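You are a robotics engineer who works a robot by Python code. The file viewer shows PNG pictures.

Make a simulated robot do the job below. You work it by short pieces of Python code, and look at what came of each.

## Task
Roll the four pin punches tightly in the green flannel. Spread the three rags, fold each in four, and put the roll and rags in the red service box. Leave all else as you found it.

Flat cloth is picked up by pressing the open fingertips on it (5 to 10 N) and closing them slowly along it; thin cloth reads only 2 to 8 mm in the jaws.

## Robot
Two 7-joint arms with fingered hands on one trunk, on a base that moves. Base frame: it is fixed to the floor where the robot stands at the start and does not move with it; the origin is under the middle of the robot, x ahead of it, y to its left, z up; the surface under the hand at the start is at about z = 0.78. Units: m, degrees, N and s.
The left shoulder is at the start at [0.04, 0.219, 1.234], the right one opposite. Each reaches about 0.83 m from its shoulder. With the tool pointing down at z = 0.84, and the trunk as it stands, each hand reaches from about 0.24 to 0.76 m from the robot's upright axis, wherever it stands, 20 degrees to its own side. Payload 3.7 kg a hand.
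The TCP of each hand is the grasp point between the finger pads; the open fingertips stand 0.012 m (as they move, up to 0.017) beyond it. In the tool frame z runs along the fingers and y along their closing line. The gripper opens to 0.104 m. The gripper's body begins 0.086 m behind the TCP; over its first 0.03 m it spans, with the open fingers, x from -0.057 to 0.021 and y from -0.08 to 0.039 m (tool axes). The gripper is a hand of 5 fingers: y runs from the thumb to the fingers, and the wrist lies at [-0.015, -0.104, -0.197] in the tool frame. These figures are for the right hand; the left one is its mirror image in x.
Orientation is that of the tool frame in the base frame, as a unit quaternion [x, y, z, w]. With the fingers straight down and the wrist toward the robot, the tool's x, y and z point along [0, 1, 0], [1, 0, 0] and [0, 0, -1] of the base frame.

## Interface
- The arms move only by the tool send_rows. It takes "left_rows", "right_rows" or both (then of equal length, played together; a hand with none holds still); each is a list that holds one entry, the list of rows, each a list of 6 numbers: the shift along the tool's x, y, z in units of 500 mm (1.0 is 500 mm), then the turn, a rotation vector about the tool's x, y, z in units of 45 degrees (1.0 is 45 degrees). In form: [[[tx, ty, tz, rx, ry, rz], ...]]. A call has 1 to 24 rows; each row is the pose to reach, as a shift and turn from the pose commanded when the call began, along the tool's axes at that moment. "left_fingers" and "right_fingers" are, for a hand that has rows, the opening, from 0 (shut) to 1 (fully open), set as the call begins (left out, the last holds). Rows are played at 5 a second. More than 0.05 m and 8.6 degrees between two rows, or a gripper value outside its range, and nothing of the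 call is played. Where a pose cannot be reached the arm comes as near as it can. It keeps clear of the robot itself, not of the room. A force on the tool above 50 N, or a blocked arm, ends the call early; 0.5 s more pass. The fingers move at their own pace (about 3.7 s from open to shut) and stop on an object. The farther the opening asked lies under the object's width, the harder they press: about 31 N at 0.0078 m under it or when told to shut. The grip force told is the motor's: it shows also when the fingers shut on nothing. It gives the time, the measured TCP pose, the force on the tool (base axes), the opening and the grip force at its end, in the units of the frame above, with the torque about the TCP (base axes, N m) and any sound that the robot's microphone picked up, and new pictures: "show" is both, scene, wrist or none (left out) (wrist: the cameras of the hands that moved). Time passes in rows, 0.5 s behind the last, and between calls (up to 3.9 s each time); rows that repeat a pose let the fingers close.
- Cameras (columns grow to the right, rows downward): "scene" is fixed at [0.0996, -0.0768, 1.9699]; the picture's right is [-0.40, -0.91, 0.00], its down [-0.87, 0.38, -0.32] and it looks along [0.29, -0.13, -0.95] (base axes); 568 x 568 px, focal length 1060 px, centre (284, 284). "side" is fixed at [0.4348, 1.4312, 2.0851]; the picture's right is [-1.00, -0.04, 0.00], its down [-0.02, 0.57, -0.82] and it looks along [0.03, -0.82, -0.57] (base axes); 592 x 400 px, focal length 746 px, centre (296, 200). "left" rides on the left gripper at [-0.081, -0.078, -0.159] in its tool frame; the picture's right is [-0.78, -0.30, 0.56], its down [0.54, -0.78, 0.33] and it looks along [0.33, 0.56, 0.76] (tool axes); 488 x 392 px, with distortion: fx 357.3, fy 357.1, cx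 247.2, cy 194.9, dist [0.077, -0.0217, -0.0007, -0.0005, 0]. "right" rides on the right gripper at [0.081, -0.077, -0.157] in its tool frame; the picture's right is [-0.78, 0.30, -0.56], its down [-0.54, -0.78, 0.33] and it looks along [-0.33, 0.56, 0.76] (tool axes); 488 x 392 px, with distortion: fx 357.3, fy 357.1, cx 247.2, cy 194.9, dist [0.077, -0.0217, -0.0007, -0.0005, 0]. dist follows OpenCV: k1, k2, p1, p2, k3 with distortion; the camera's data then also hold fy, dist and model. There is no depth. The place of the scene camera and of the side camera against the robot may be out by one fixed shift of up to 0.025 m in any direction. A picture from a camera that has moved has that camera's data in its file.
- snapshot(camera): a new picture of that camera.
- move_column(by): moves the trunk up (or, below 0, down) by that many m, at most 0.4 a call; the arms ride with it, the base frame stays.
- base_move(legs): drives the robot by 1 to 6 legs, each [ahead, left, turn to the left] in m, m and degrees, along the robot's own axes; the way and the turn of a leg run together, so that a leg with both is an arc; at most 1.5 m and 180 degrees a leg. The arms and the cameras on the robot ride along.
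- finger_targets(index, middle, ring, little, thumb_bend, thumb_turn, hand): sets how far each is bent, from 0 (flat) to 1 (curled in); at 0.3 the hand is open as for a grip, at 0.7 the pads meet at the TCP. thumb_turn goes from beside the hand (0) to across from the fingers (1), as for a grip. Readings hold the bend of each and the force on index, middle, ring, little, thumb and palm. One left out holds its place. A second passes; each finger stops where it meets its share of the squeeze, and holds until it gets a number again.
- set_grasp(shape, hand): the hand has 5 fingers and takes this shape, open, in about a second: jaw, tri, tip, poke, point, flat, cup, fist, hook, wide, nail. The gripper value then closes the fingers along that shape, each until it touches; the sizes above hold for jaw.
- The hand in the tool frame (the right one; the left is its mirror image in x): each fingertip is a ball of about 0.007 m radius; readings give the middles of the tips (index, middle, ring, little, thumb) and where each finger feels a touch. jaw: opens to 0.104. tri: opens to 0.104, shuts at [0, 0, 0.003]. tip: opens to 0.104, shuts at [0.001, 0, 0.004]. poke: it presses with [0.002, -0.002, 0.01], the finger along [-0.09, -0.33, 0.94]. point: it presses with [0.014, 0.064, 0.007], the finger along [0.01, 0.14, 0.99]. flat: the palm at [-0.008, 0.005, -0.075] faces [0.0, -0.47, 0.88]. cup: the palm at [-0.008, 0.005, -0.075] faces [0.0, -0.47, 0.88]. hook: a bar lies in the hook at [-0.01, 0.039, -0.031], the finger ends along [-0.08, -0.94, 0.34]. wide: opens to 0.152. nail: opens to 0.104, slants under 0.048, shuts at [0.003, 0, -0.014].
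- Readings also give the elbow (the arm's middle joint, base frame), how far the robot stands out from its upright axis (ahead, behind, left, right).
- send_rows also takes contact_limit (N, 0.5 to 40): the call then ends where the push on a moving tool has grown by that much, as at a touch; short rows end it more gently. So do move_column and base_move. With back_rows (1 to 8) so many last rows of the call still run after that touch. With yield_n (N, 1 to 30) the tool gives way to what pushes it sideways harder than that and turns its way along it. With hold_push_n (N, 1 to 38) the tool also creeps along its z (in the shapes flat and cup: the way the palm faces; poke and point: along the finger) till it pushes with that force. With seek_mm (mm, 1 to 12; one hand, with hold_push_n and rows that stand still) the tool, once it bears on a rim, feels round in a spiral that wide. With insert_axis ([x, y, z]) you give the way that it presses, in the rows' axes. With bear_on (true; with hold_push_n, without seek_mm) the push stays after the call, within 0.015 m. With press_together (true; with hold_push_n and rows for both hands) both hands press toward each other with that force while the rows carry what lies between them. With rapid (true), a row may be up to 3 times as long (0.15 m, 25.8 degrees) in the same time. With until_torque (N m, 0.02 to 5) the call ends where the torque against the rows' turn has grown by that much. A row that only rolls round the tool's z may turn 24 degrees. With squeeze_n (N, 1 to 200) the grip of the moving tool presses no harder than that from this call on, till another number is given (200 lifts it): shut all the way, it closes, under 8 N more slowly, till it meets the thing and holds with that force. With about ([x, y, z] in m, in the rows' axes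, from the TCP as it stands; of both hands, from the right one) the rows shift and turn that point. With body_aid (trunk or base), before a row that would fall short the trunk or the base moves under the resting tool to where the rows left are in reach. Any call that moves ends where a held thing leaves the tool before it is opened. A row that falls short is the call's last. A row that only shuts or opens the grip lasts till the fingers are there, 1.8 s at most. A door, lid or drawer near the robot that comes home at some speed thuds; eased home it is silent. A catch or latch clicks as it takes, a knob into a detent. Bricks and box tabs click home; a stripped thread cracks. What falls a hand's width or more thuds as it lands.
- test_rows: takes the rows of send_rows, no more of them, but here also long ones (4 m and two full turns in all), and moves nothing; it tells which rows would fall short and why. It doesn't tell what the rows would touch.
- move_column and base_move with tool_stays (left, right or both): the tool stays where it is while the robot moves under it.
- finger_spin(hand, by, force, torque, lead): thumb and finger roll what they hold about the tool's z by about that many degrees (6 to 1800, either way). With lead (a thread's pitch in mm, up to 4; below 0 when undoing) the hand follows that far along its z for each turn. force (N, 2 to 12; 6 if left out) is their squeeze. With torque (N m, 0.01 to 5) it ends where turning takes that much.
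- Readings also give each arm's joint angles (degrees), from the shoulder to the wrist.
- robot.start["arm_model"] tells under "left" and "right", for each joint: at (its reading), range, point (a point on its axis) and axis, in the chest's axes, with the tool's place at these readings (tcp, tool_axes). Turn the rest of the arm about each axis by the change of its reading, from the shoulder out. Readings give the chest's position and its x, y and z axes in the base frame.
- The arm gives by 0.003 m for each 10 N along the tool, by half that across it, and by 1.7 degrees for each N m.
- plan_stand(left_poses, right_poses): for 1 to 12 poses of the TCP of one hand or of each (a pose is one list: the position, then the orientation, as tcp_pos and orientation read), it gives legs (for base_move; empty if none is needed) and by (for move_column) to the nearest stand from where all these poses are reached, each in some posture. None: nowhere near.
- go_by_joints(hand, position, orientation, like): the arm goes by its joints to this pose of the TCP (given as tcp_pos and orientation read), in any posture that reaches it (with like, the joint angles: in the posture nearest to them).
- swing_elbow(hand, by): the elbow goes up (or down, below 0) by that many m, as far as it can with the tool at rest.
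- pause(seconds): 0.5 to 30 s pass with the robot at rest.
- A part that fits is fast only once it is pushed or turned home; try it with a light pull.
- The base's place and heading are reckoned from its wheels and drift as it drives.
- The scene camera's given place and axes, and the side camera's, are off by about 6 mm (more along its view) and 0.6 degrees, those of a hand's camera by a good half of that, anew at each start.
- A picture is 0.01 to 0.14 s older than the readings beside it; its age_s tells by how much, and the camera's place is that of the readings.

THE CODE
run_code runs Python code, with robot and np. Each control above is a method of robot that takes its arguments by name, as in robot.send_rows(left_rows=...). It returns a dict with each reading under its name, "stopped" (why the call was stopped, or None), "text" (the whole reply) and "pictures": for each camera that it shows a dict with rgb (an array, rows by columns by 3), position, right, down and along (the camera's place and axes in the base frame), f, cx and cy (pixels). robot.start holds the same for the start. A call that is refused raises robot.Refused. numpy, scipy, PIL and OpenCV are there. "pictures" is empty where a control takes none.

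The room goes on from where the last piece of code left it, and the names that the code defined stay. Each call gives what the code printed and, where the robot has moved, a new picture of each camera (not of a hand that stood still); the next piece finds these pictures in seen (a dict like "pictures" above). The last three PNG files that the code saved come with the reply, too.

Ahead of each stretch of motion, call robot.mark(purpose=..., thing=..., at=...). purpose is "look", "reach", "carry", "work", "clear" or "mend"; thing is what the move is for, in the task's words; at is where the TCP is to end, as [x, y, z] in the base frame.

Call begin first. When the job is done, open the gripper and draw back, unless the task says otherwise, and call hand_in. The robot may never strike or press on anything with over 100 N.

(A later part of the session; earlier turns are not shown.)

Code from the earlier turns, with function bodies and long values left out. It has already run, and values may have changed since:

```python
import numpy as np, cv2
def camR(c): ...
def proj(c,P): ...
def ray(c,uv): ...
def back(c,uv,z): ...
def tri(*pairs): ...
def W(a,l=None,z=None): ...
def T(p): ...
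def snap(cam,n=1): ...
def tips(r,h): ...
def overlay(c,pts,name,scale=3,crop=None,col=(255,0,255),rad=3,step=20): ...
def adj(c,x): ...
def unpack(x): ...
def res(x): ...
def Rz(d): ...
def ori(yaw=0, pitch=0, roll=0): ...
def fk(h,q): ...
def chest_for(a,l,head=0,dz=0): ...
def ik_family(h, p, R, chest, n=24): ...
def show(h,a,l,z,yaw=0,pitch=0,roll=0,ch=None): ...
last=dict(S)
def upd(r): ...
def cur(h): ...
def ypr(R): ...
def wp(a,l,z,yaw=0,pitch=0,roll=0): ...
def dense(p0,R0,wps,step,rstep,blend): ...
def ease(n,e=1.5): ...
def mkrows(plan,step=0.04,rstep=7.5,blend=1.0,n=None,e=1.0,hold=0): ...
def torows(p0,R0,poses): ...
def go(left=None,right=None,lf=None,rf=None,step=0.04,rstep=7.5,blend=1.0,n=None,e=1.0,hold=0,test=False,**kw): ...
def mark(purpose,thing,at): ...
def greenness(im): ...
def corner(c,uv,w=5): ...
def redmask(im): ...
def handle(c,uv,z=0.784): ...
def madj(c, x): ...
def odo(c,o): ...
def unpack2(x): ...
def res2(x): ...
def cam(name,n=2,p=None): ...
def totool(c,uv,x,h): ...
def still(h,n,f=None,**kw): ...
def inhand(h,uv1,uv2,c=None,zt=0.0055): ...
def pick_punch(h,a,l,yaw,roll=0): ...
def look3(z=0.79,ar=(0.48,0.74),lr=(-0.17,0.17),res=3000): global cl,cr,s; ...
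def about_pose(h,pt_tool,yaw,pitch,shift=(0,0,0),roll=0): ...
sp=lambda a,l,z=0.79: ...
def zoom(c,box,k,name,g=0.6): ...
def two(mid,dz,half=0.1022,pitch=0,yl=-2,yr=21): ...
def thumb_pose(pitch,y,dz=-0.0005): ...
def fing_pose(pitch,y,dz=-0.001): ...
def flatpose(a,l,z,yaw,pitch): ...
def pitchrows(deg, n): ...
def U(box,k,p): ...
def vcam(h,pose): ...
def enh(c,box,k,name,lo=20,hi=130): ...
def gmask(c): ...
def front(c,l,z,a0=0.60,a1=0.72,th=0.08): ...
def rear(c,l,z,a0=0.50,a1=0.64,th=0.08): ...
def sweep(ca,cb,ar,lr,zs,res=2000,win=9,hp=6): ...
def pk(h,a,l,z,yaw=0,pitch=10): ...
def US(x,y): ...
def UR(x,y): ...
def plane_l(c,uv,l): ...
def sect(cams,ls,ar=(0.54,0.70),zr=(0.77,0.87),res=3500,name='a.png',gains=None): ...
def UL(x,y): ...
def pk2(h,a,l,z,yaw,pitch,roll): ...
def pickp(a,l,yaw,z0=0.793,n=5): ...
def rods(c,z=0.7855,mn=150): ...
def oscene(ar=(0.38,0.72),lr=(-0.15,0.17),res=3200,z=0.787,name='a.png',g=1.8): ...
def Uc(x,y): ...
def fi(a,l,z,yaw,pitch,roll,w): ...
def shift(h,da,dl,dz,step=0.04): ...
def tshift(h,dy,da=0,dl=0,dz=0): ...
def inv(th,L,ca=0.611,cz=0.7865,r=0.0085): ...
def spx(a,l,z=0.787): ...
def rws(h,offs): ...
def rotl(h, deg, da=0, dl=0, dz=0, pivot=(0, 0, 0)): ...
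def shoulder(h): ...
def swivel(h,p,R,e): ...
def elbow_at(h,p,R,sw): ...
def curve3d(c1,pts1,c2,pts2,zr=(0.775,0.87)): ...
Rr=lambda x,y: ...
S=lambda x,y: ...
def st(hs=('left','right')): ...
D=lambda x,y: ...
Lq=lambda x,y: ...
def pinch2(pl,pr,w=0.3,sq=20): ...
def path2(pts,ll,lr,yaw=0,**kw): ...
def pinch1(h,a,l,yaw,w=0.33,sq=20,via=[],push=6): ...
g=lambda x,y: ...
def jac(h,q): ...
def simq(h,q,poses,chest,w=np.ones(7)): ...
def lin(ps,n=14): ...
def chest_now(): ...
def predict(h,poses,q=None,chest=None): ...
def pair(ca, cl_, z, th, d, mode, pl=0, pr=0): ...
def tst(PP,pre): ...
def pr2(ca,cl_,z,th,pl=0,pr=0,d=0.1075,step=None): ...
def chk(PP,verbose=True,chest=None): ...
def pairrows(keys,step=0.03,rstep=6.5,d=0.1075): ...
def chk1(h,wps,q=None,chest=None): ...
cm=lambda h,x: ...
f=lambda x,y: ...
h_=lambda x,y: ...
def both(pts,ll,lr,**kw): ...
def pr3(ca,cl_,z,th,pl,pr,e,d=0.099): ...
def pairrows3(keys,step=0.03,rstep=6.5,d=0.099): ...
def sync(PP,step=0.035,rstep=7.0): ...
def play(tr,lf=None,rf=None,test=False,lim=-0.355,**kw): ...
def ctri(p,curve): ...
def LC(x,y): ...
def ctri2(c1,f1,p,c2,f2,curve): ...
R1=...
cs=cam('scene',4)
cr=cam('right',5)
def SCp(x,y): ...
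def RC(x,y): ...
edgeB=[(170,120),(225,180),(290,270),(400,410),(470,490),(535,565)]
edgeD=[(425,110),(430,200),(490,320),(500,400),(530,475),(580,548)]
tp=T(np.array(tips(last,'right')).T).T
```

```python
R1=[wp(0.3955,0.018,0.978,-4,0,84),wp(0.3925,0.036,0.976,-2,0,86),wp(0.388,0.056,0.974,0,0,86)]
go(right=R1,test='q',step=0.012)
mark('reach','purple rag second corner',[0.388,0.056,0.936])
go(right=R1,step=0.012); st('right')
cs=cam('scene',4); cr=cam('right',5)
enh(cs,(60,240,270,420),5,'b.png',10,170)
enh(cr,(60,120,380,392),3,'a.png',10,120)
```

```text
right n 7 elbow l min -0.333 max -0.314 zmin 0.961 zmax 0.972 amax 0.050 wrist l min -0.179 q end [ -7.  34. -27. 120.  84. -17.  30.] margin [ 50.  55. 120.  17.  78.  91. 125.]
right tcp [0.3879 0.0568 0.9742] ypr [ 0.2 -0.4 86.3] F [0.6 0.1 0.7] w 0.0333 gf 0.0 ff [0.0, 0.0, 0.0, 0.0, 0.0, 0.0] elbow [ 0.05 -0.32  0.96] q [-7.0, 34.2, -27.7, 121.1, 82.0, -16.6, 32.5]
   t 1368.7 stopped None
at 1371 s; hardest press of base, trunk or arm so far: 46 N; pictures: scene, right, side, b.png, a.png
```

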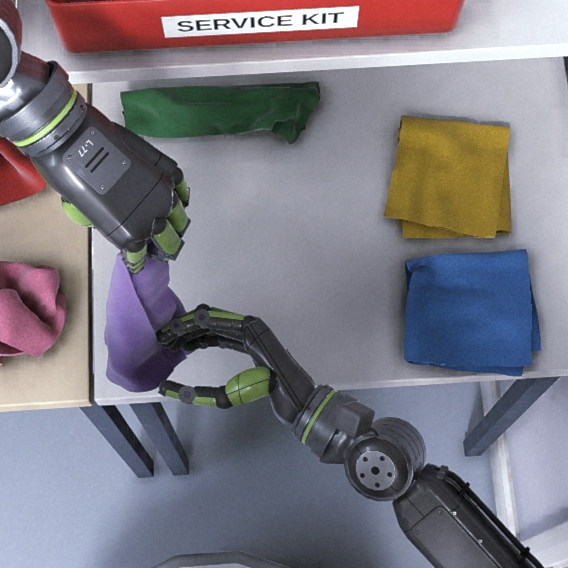

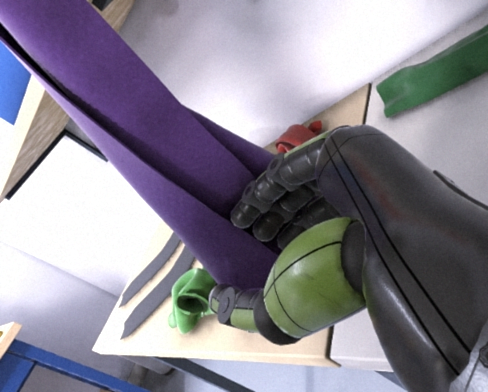

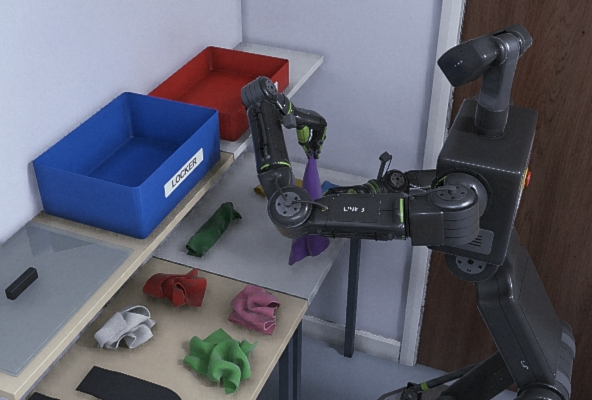

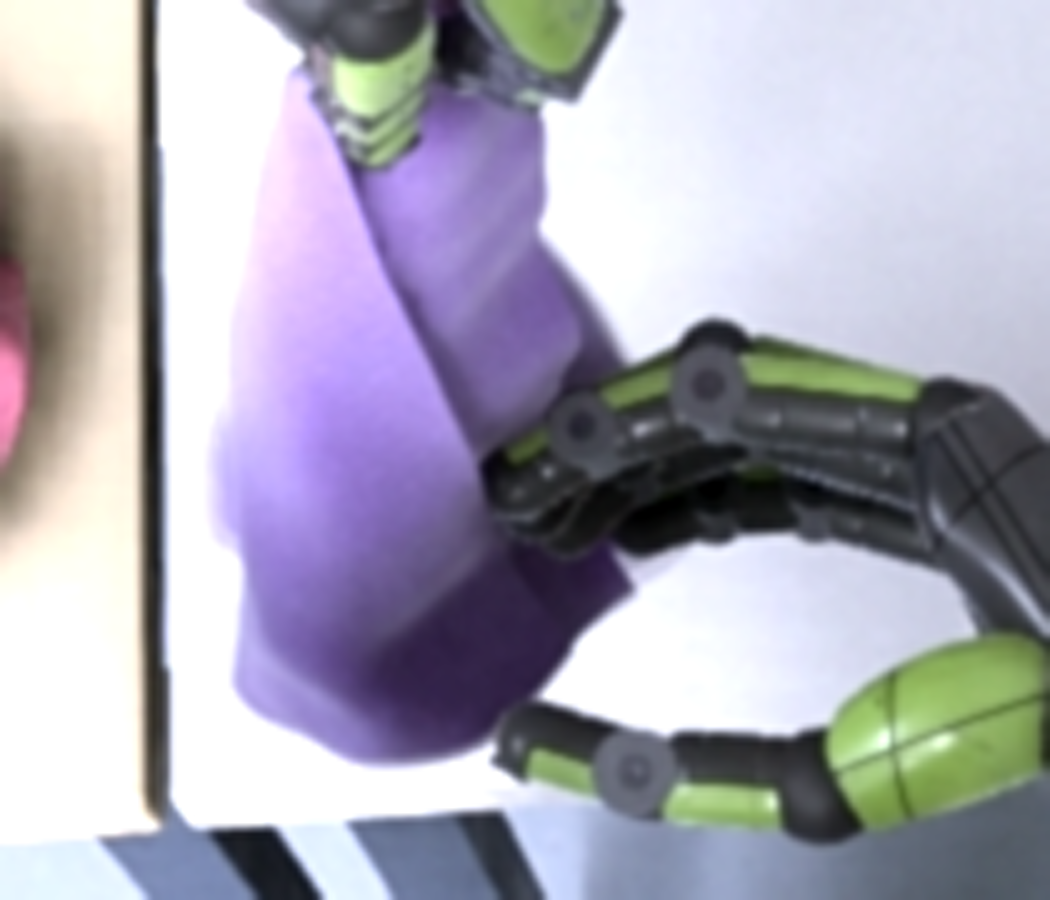

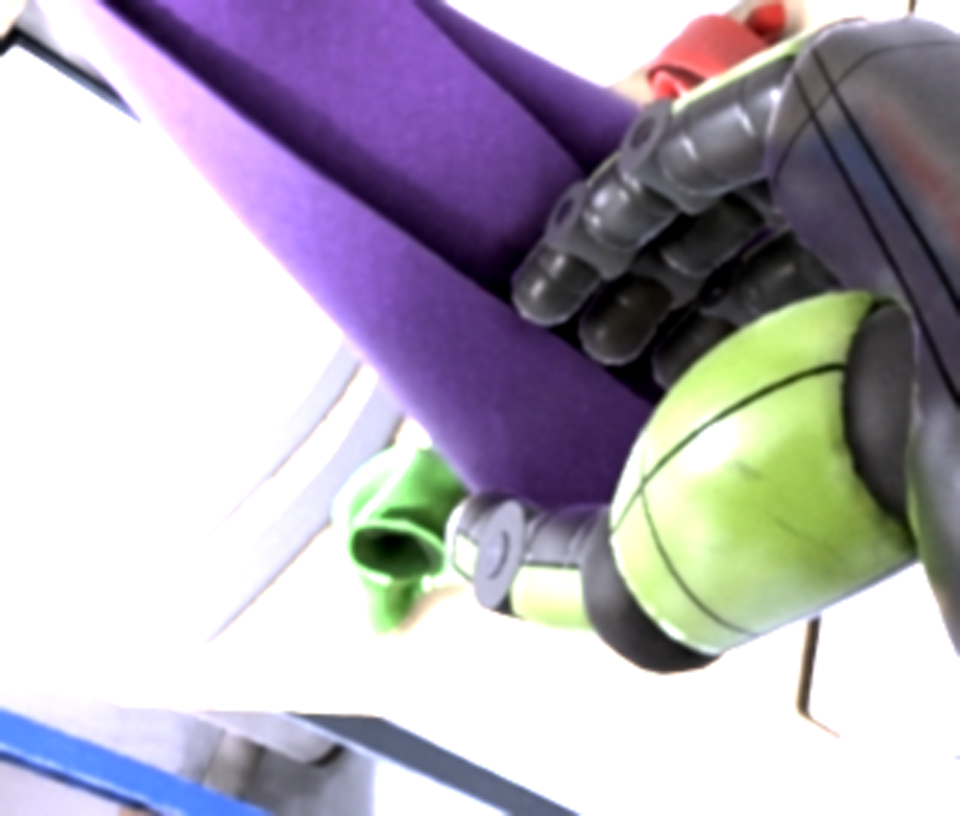

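```python
L1=[wp(0.445,0.065,1.15,-130,8,38)]
R1=[wp(0.39,0.02,0.97,-6,0,82),wp(0.385,-0.02,0.96,-16,0,78)]
go(left=L1,right=R1,test='q',step=0.02,rstep=5)
mark('mend','purple rag second corner',[0.385,-0.02,0.96])
go(left=L1,right=R1,step=0.02,rstep=5); st()
cs=cam('scene',3);cs=cam('scene',4); cr=cam('right',5)
enh(cs,(60,220,290,420),5,'b.png',10,170)
enh(cr,(0,60,340,392),3,'a.png',10,130)
```

```text
left n 9 elbow l min 0.358 max 0.436 zmin 1.127 zmax 1.189 amax 0.363 wrist l min 0.157 q end [ 67.  29. -44. 106. 103. -75. -71.] margin [ 89.  37.  92.  38.  48.  16. 101.]
right n 9 elbow l min -0.326 max -0.295 zmin 0.962 zmax 0.966 amax 0.048 wrist l min -0.180 q end [-25.  28.  -8. 130.  55. -21.  49.] margin [ 41.  51. 120.  14.  82.  94. 123.]
left tcp [0.4447 0.0657 1.1497] ypr [-130.     8.2   37.9] F [0.1 0.8 0.2] w 0.0 gf 20.1 ff [0.1, 0.0, 0.0, 0.0, 0.0, 0.0] elbow [0.318 0.438 1.128] q [66.4, 29.7, -44.3, 107.0, 103.4, -74.8, -71.3]
right tcp [ 0.3852 -0.0199  0.9602] ypr [-15.8   0.1  78.1] F [0.4 0.1 1. ] w 0.0333 gf 0.0 ff [0.0, 0.1, 0.0, 0.1, 0.0, 0.0] elbow [-0.038 -0.297  0.965] q [-25.4, 28.0, -8.7, 130.0, 54.9, -20.9, 48.5]
   t 1372.9 stopped None
at 1376 s; hardest press of base, trunk or arm so far: 46 N; pictures: scene, right, left, side, b.png, a.png
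```

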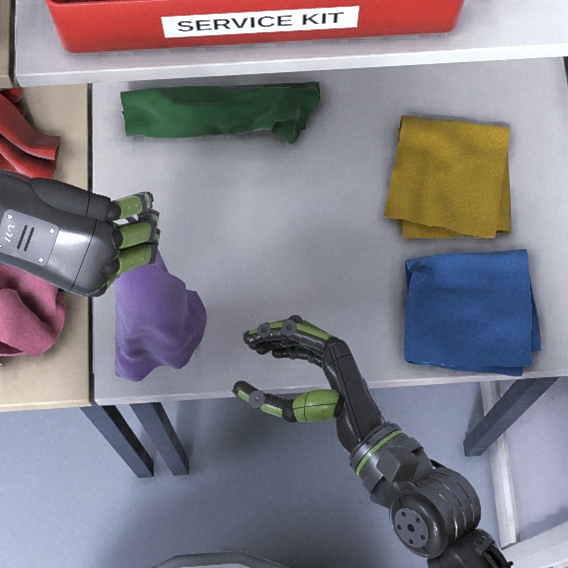

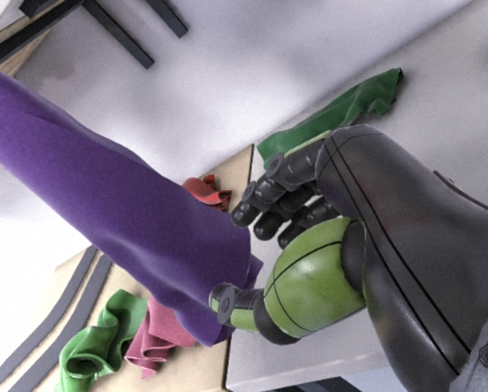

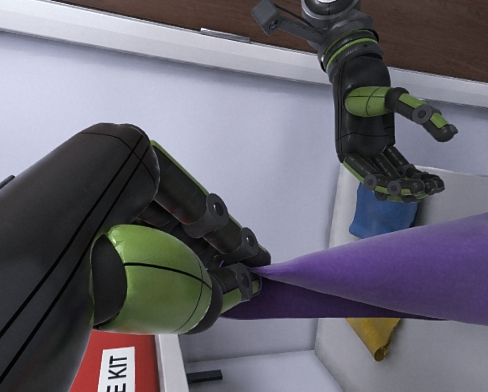

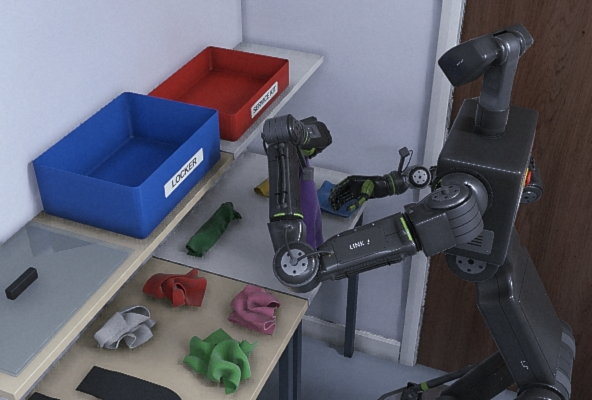

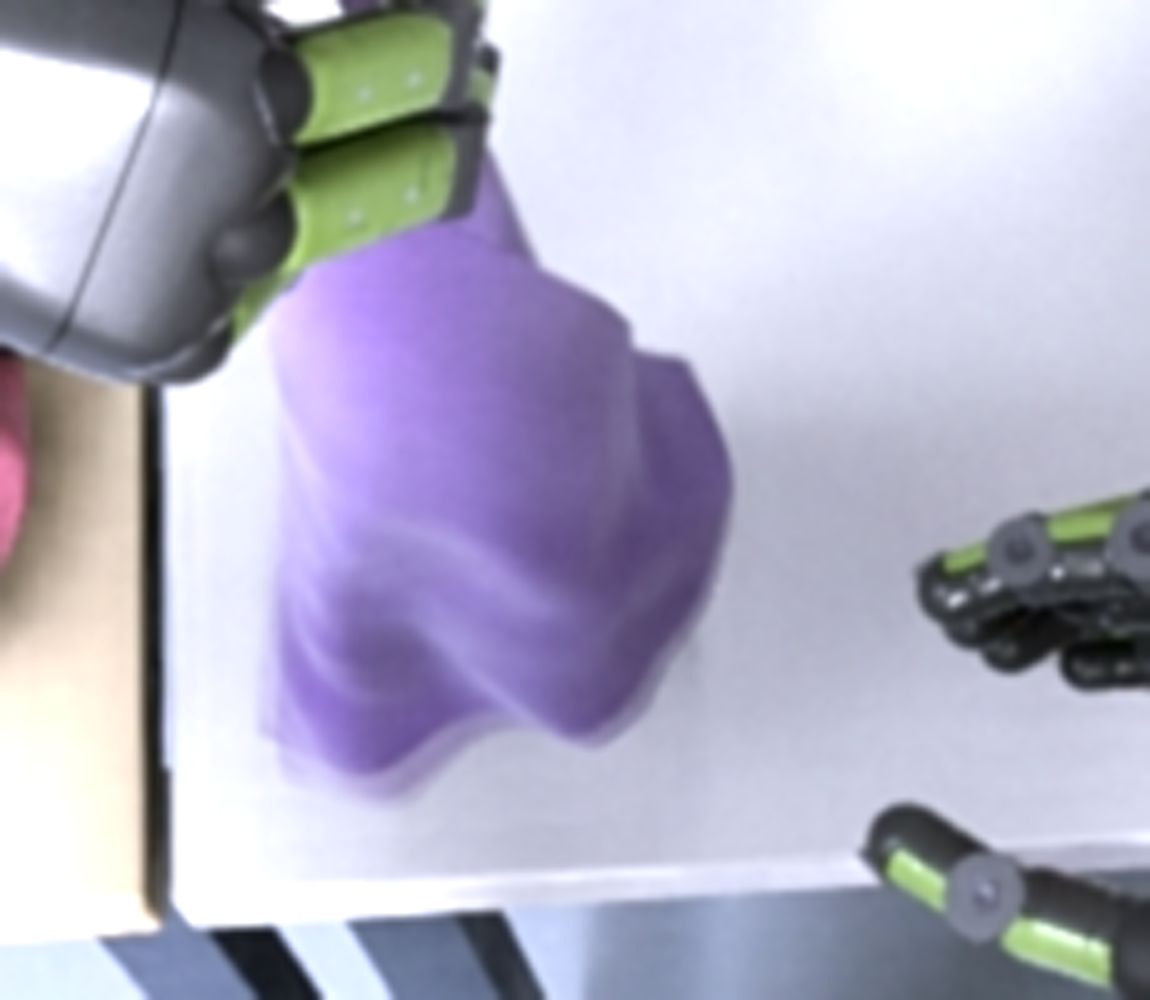

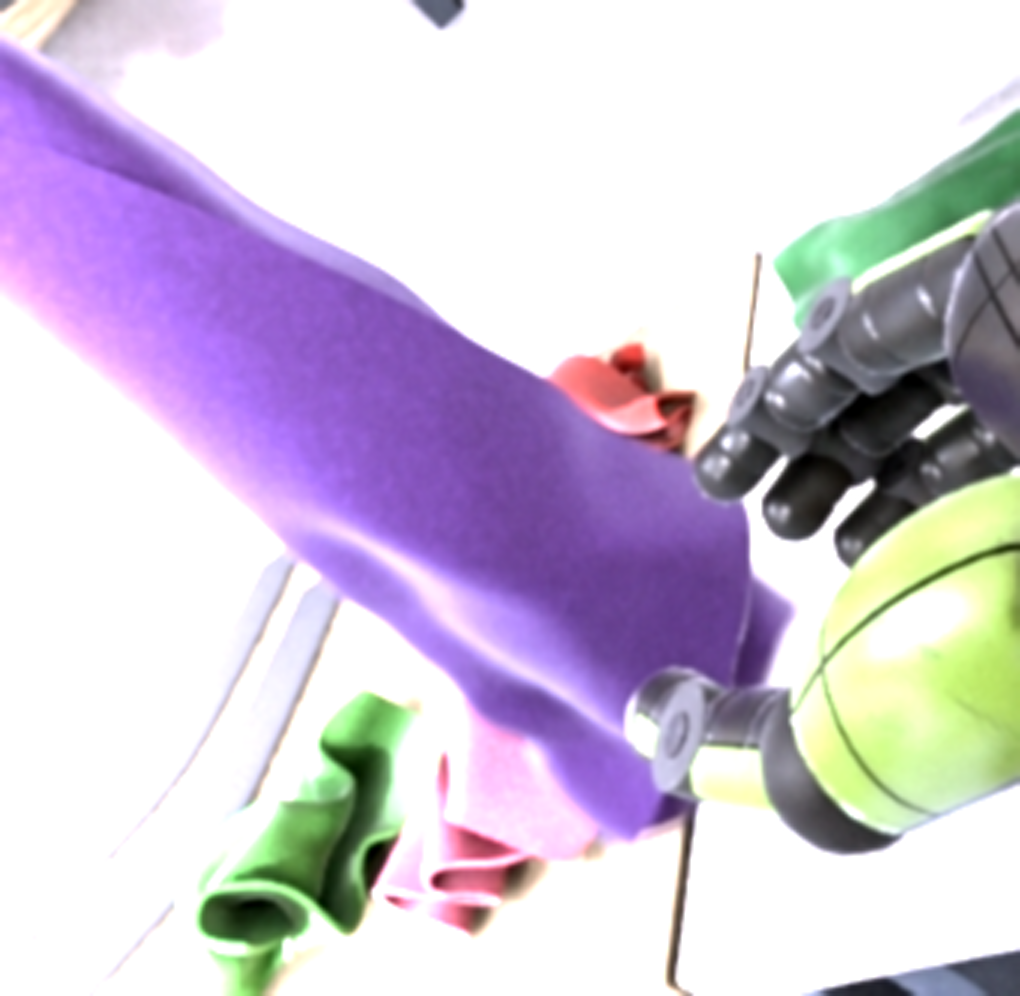

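```python
L1=[wp(0.43,0.07,1.15,-136,8,0)]
R1=[wp(0.41,-0.02,0.915,-12,0,68)]
go(left=L1,right=R1,test='q',step=0.02,rstep=4.5)
chk1('right',R1+[wp(0.42,0.02,0.905,0,0,66),wp(0.415,0.055,0.903,8,0,66)])
```

```text
left n 10 elbow l min 0.349 max 0.433 zmin 1.133 zmax 1.197 amax 0.365 wrist l min 0.150 q end [  82.   13.  -56.   74.  119. -105.  -64.] margin [ 88.  36.  91.  39.  45.  10. 101.]
right n 10 elbow l min -0.302 max -0.298 zmin 0.957 zmax 0.965 amax 0.001 wrist l min -0.183 q end [-17.  30. -12. 123.  52. -28.  47.] margin [ 41.  51. 135.  15. 109.  87. 124.]
right [ 0.41  -0.02   0.915] [-17.  30. -12. 123.  52. -28.  47.] elbow [ 0.001 -0.302  0.957] min l -0.302 wrist [ 0.269 -0.183  0.975] mg 15.0
right [0.42  0.02  0.905] [ -4.  34. -23. 115.  63. -30.  39.] elbow [ 0.066 -0.32   0.961] min l -0.320 wrist [ 0.316 -0.166  0.971] mg 21.0
right [0.415 0.055 0.903] [  3.  33. -30. 111.  71. -32.  32.] elbow [ 0.098 -0.313  0.959] min l -0.320 wrist [ 0.337 -0.144  0.969] mg 29.0
at 1376 s; hardest press of base, trunk or arm so far: 46 N; pictures: none, as the robot has not moved
```

```python
mark('reach','purple rag second corner',[0.41,-0.02,0.915])
go(left=L1,right=R1,step=0.02,rstep=4.5); st()
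cs=cam('scene',4);cs=cam('scene',4); cr=cam('right',5)
enh(cs,(70,250,280,420),5,'b.png',10,170)
enh(cr,(0,60,340,392),3,'a.png',10,120)
```

```text
left tcp [0.4295 0.0689 1.1504] ypr [-136.1    7.5    0.3] F [-0.1 -0.3  0.4] w 0.0 gf 20.3 ff [0.0, 0.1, 0.0, 0.0, 0.0, 0.0] elbow [0.366 0.35  1.196] q [82.0, 13.1, -55.3, 75.9, 118.1, -104.6, -63.3]
right tcp [ 0.4098 -0.0212  0.9145] ypr [-12.1   0.1  67.8] F [0.1 0.  1.1] w 0.0333 gf 0.0 ff [0.1, 0.0, 0.0, 0.0, 0.0, 0.0] elbow [-0.002 -0.301  0.956] q [-17.8, 29.1, -11.4, 123.3, 50.9, -28.2, 47.4]
   t 1378.5 stopped None
at 1381 s; hardest press of base, trunk or arm so far: 46 N; pictures: scene, right, left, side, b.png, a.png
```

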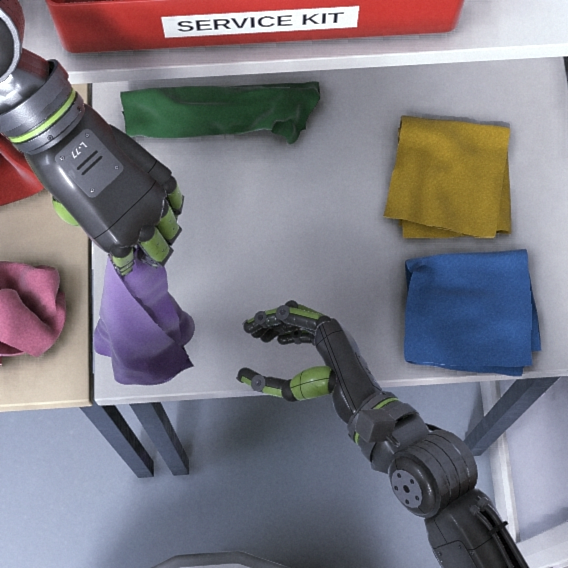

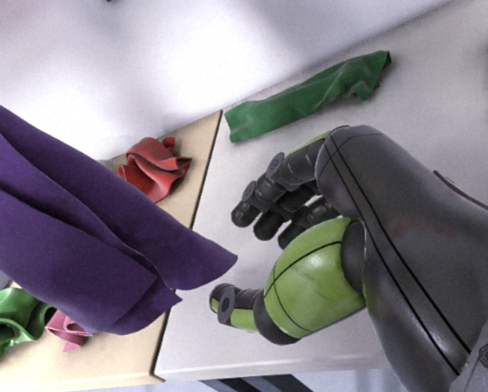

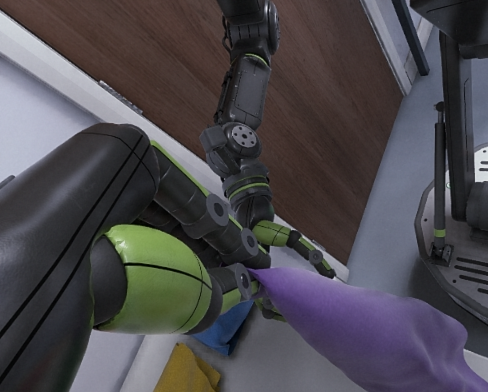

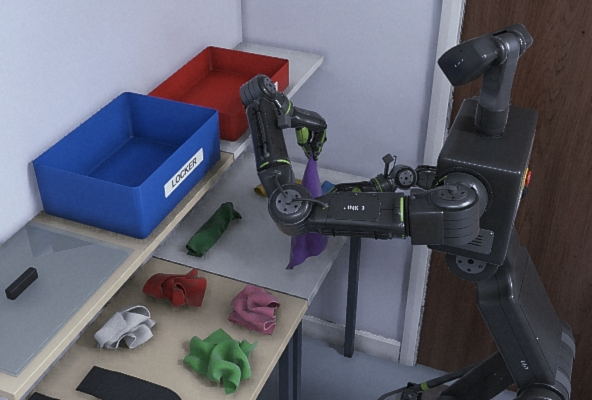

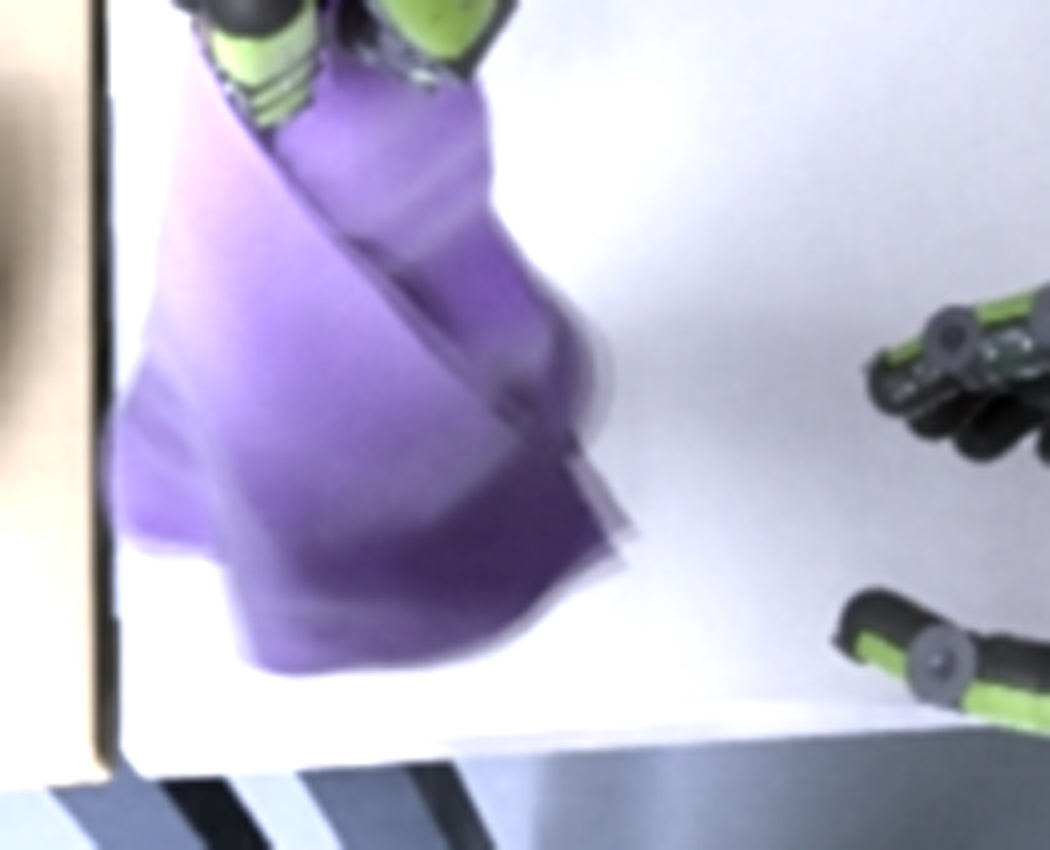

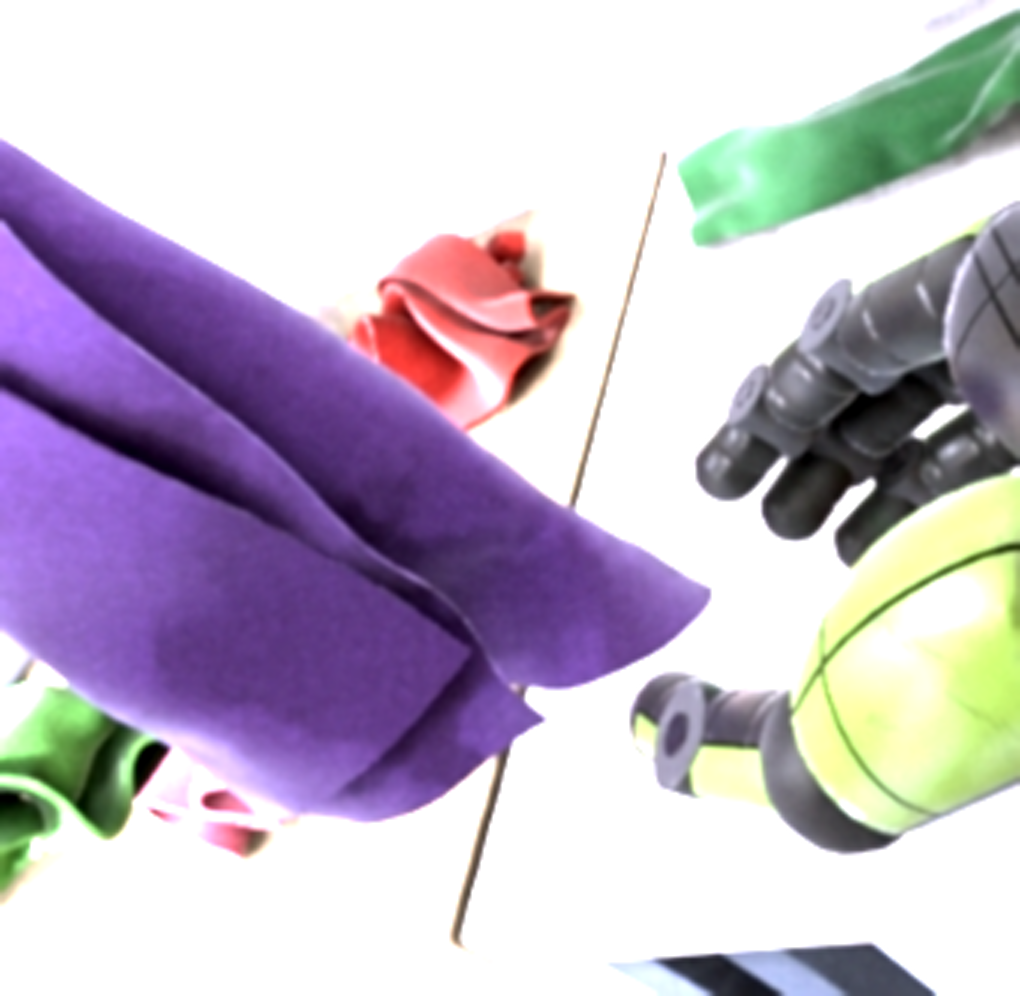

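```python
cs=cam('scene',6); cr=cam('right',6)
enh(cs,(120,290,220,395),9,'b.png',10,150)
enh(cr,(70,220,250,345),6,'a.png',10,110)
```

```text
at 1381 s; hardest press of base, trunk or arm so far: 46 N; pictures: b.png, a.png
```

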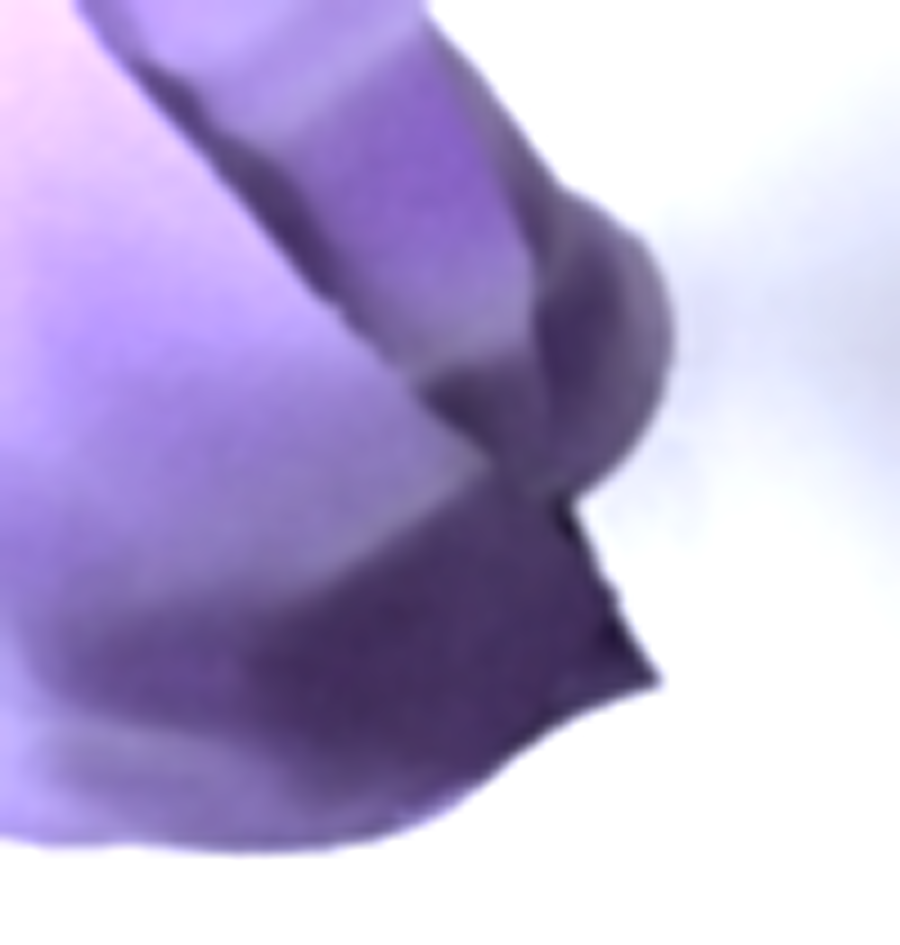

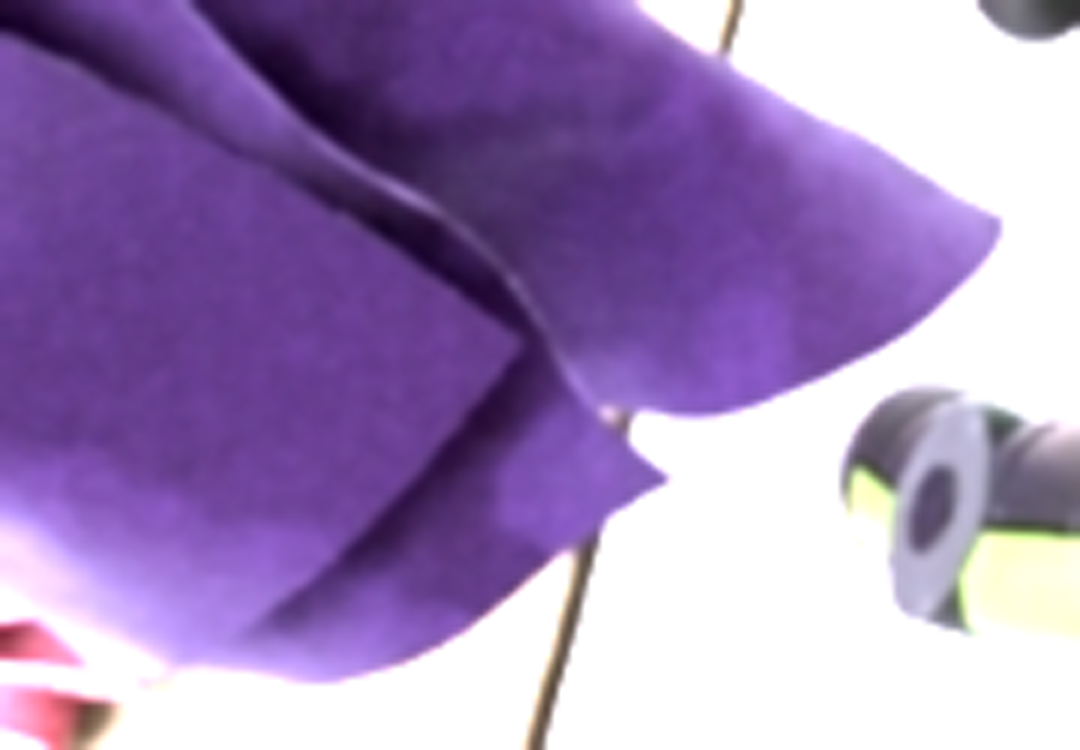

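```python
def SCp(x,y): return (120+x/9-0.44,290+y/9-0.44)
def RC(x,y): return (70+x/6-0.42,220+y/6-0.42)
for n,a,b in [('D',SCp(663,685),RC(668,478)),('B',SCp(605,622),RC(522,343)),('Cfold',SCp(670,300),RC(1000,225))]:
    r=tri((cs,a),(cr,b)); print(n,T(r[0]).round(4),np.round(r[1],4))
hem=[(663,685),(590,710),(520,755),(450,810),(370,845),(250,853),(130,845)]
for p in [(600,520),(530,575),(450,640),(330,682)]: print('D hem',p,ctri2(cr,RC,p,cs,SCp,hem))
far=[(560,185),(640,230),(672,320),(655,410),(580,497),(500,560)]
for p in [(930,315),(820,375),(700,415),(620,405)]: print('far hem',p,ctri2(cr,RC,p,cs,SCp,far))
tp=T(np.array(tips(last,'right')).T).T; print(tp.round(3))
for t in tp[[0,4]]: print(proj(cs,W(*t))[0].round(1),proj(cr,W(*t))[0].round(1))
enh(cs,(220,295,300,400),9,'b.png',10,200)
```

```text
D [0.4051 0.0372 0.8906] [0.0019 0.0019]
B [0.4088 0.0413 0.9123] [0.0002 0.0002]
Cfold [0.4687 0.0385 0.8365] [0.0011 0.0011]
D hem (600, 520) (array([0.403, 0.051, 0.886]), 0.0001)
D hem (530, 575) (array([0.397, 0.058, 0.887]), 0.0001)
D hem (450, 640) (array([0.392, 0.07 , 0.885]), 0.0001)
D hem (330, 682) (array([0.396, 0.1  , 0.874]), 0.0005)
far hem (930, 315) (array([0.45 , 0.043, 0.844]), 0.0)
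far hem (820, 375) (array([0.438, 0.053, 0.853]), 0.0001)
far hem (700, 415) (array([0.428, 0.058, 0.867]), 0.0018)
far hem (620, 405) (array([0.423, 0.057, 0.882]), 0.0028)
[[ 0.434 -0.021  0.919]
 [ 0.434 -0.027  0.902]
 [ 0.432 -0.036  0.889]
 [ 0.431 -0.054  0.879]
 [ 0.386 -0.013  0.914]]
[245.8 329.4] [240.5 213.8]
[241.  376.6] [221.8 295.1]
at 1381 s; hardest press of base, trunk or arm so far: 46 N; pictures: b.png
```

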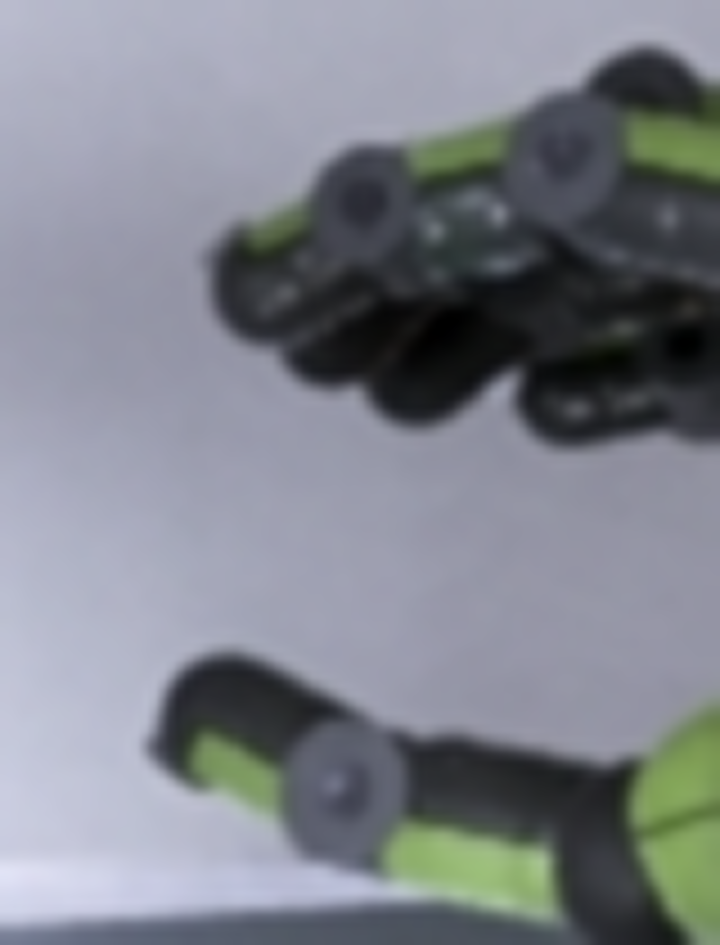

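```python
R1=[wp(0.418,0.005,0.904,3,0,80),wp(0.411,0.031,0.901,12,0,86)+(0.012,),wp(0.3995,0.058,0.901,13,0,86)+(0.01,)]
go(right=R1,test='q',step=0.018,rstep=6)
chk1('right',R1)
```

```text
right n 10 elbow l min -0.349 max -0.284 zmin 0.941 zmax 0.982 amax 0.080 wrist l min -0.196 q end [ -0.  27. -26.  98. 115. -39.  -6.] margin [ 51.  50. 121.  24.  48.  75. 128.]
right [0.418 0.005 0.904] [ -5.  34. -22. 105. 110. -29.   0.] elbow [ 0.061 -0.321  0.961] min l -0.355 wrist [ 0.324 -0.197  0.923] mg 21.0
right [0.411 0.031 0.901] [ -1.  28. -22.  96. 117. -41.  -7.] elbow [ 0.081 -0.292  0.945] min l -0.321 wrist [ 0.35  -0.184  0.9  ] mg 39.0
right [0.399 0.058 0.901] [ -1.  27. -25.  98. 114. -39.  -6.] elbow [ 0.08  -0.284  0.941] min l -0.292 wrist [ 0.342 -0.158  0.9  ] mg 46.0
at 1381 s; hardest press of base, trunk or arm so far: 46 N; pictures: none, as the robot has not moved
```

```python
R1=[wp(0.419,0.012,0.905,-6,0,70),wp(0.411,0.032,0.902,5,0,76)+(0.012,),wp(0.3995,0.058,0.901,11,0,80)+(0.01,)]
go(right=R1,test='q',step=0.018,rstep=6)
chk1('right',R1)
```

```text
right n 8 elbow l min -0.338 max -0.304 zmin 0.952 zmax 0.973 amax 0.084 wrist l min -0.179 q end [  0.  31. -29. 103. 106. -31.   2.] margin [ 50.  53. 117.  23.  58.  84. 126.]
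right [0.419 0.012 0.905] [ -9.  32. -21. 116.  61. -24.  41.] elbow [ 0.039 -0.31   0.955] min l -0.310 wrist [ 0.295 -0.167  0.958] mg 21.0
right [0.411 0.032 0.902] [ -1.  36. -29. 108.  99. -24.  10.] elbow [ 0.079 -0.329  0.967] min l -0.338 wrist [ 0.324 -0.171  0.935] mg 28.0
right [0.399 0.058 0.901] [  0.  31. -29. 103. 106. -31.   2.] elbow [ 0.084 -0.305  0.952] min l -0.329 wrist [ 0.334 -0.155  0.92 ] mg 36.0
at 1381 s; hardest press of base, trunk or arm so far: 46 N; pictures: none, as the robot has not moved
```

```python
upd(robot.swing_elbow(hand='right',by=-0.02)); st('right')
go(right=R1,test='q',step=0.018,rstep=6)
mark('reach','purple rag second corner',[0.3995,0.058,0.901])
go(right=R1,rf=0.22,step=0.018,rstep=6); st('right')
cs=cam('scene',3); cr=cam('right',4)
enh(cs,(110,290,250,410),7,'b.png',10,150)
enh(cr,(140,150,340,350),5,'a.png',10,110)
```

```text
right tcp [ 0.4101 -0.0202  0.9147] ypr [-12.1   0.1  67.8] F [0.5 0.3 0.9] w 0.0333 gf 0.1 ff [0.0, 0.0, 0.0, 0.0, 0.0, 0.0] elbow [-0.017 -0.249  0.937] q [-19.3, 18.3, -4.1, 123.4, 56.0, -37.5, 35.0]
   t 1381.7 stopped None
right n 8 elbow l min -0.269 max -0.251 zmin 0.929 zmax 0.936 amax 0.059 wrist l min -0.179 q end [ -5.  21. -17. 103.  94. -44.   6.] margin [ 49.  42. 130.  23.  70.  71. 139.]
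right tcp [0.3991 0.058  0.9014] ypr [11.  -0.1 80.3] F [0.5 0.2 0.9] w 0.0224 gf 0.1 ff [0.1, 0.0, 0.0, 0.1, 0.0, 0.0] elbow [ 0.055 -0.253  0.928] q [-5.4, 20.0, -16.2, 103.9, 93.7, -44.0, 5.7]
   t 1383.9 stopped None
at 1386 s; hardest press of base, trunk or arm so far: 46 N; pictures: scene, right, side, b.png, a.png
```

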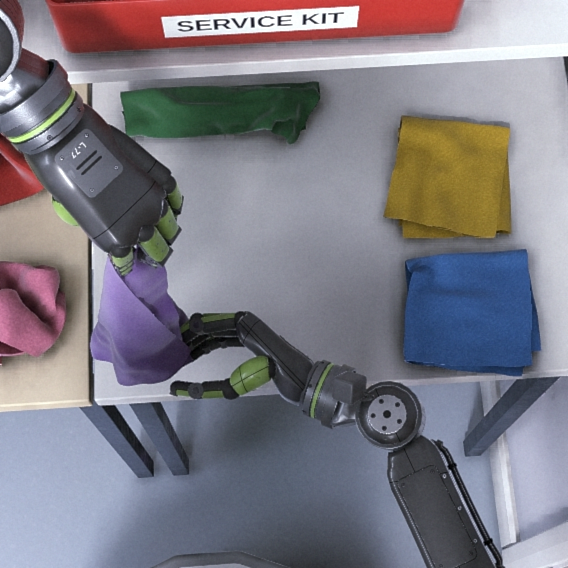

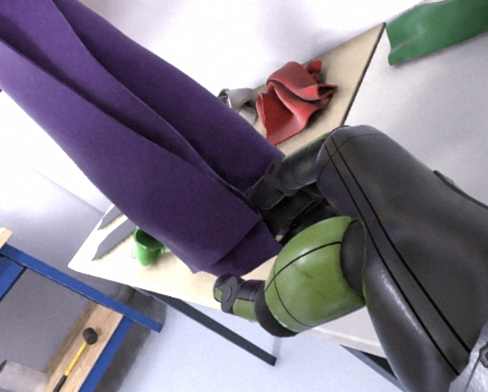

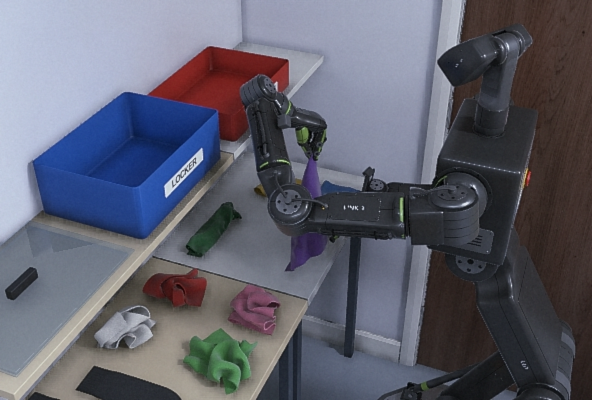

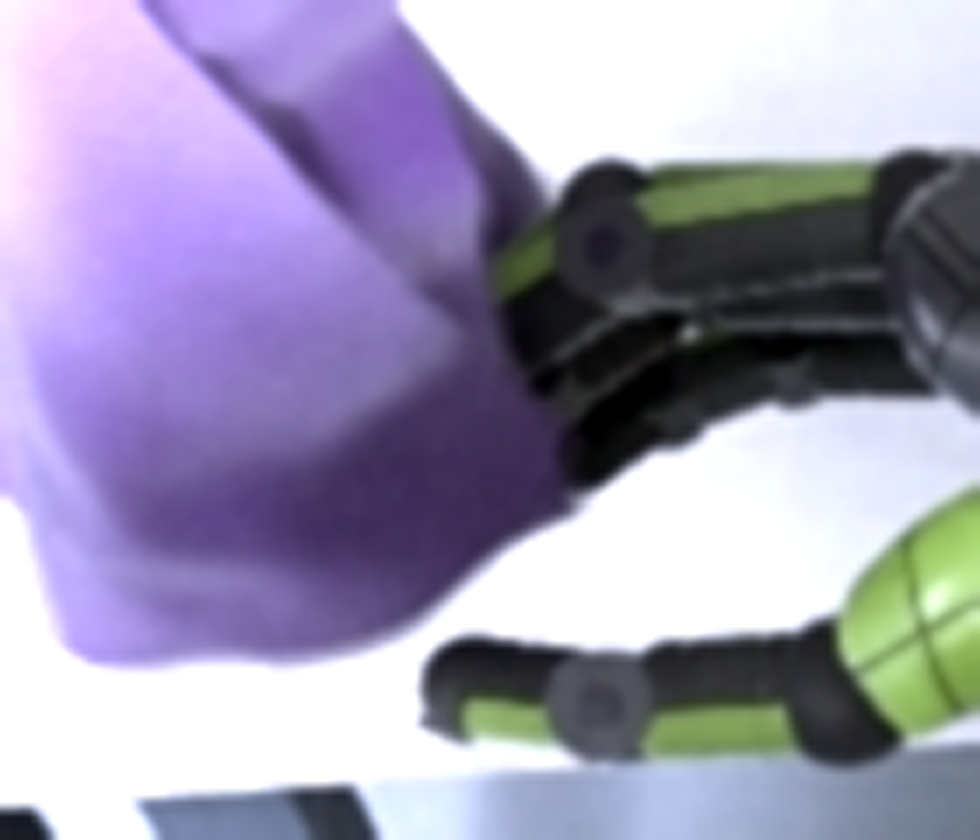

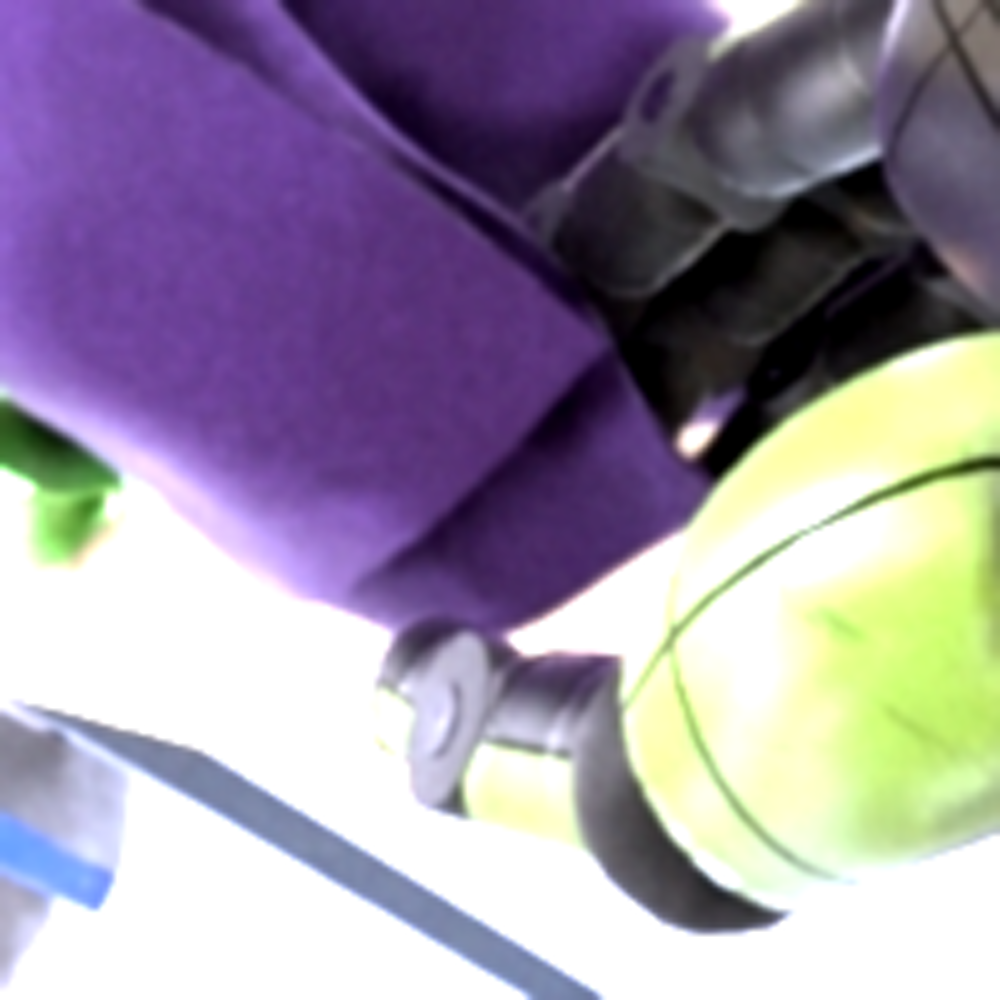

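```python
def RC(x,y): return (140+x/5-0.4,150+y/5-0.4)
p0,R0=cur('right')
def toolpt(u,y):
    o=np.array(cr['position']);d=back(cr,u,0.5)-o
    ot=R0.T@(o-p0);dt=R0.T@d;t=(y-ot[1])/dt[1];return (ot+t*dt).round(4)
for n,u in [('Btip',RC(605,345)),('Bhem',RC(480,485)),('Bhem2',RC(400,560)),('Dedge',RC(680,455)),('Dhem',RC(680,530)),('Dhem2',RC(560,605))]:
    print(n,[toolpt(u,y).tolist() for y in (0.0,0.005,0.01)])
```

```text
Btip [[0.0148, 0.0, -0.0383], [0.0109, 0.005, -0.031], [0.007, 0.01, -0.0237]]
Bhem [[0.0052, 0.0, -0.0031], [0.0007, 0.005, 0.0063], [-0.0038, 0.01, 0.0158]]
Bhem2 [[-0.0008, 0.0, 0.0235], [-0.0056, 0.005, 0.0345], [-0.0104, 0.01, 0.0455]]
Dedge [[-0.0014, 0.0, -0.0297], [-0.0063, 0.005, -0.0219], [-0.0112, 0.01, -0.014]]
Dhem [[-0.0115, 0.0, -0.0175], [-0.0169, 0.005, -0.009], [-0.0224, 0.01, -0.0004]]
Dhem2 [[-0.017, 0.0, 0.012], [-0.0228, 0.005, 0.0223], [-0.0286, 0.01, 0.0326]]
at 1386 s; hardest press of base, trunk or arm so far: 46 N; pictures: none, as the robot has not moved
```

```python
go(right=[wp(0.401,0.058,0.8945,11,0,80)],n=2)
still('right',7,0.0,squeeze_n=20); st('right')
cr=cam('right',4)
enh(cr,(140,150,340,350),5,'a.png',10,110)
```

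```text
right tcp [0.4012 0.0579 0.8945] ypr [10.9 -0.  79.8] F [0.6 0.3 0.9] w 0.0 gf 19.4 ff [0.1, 0.0, 0.1, 0.0, 0.0, 0.0] elbow [ 0.057 -0.251  0.927] q [-5.0, 19.7, -16.4, 102.5, 93.8, -44.1, 4.8]
   t 1389.8 stopped None
at 1390 s; hardest press of base, trunk or arm so far: 46 N; pictures: scene, right, side, a.png
```

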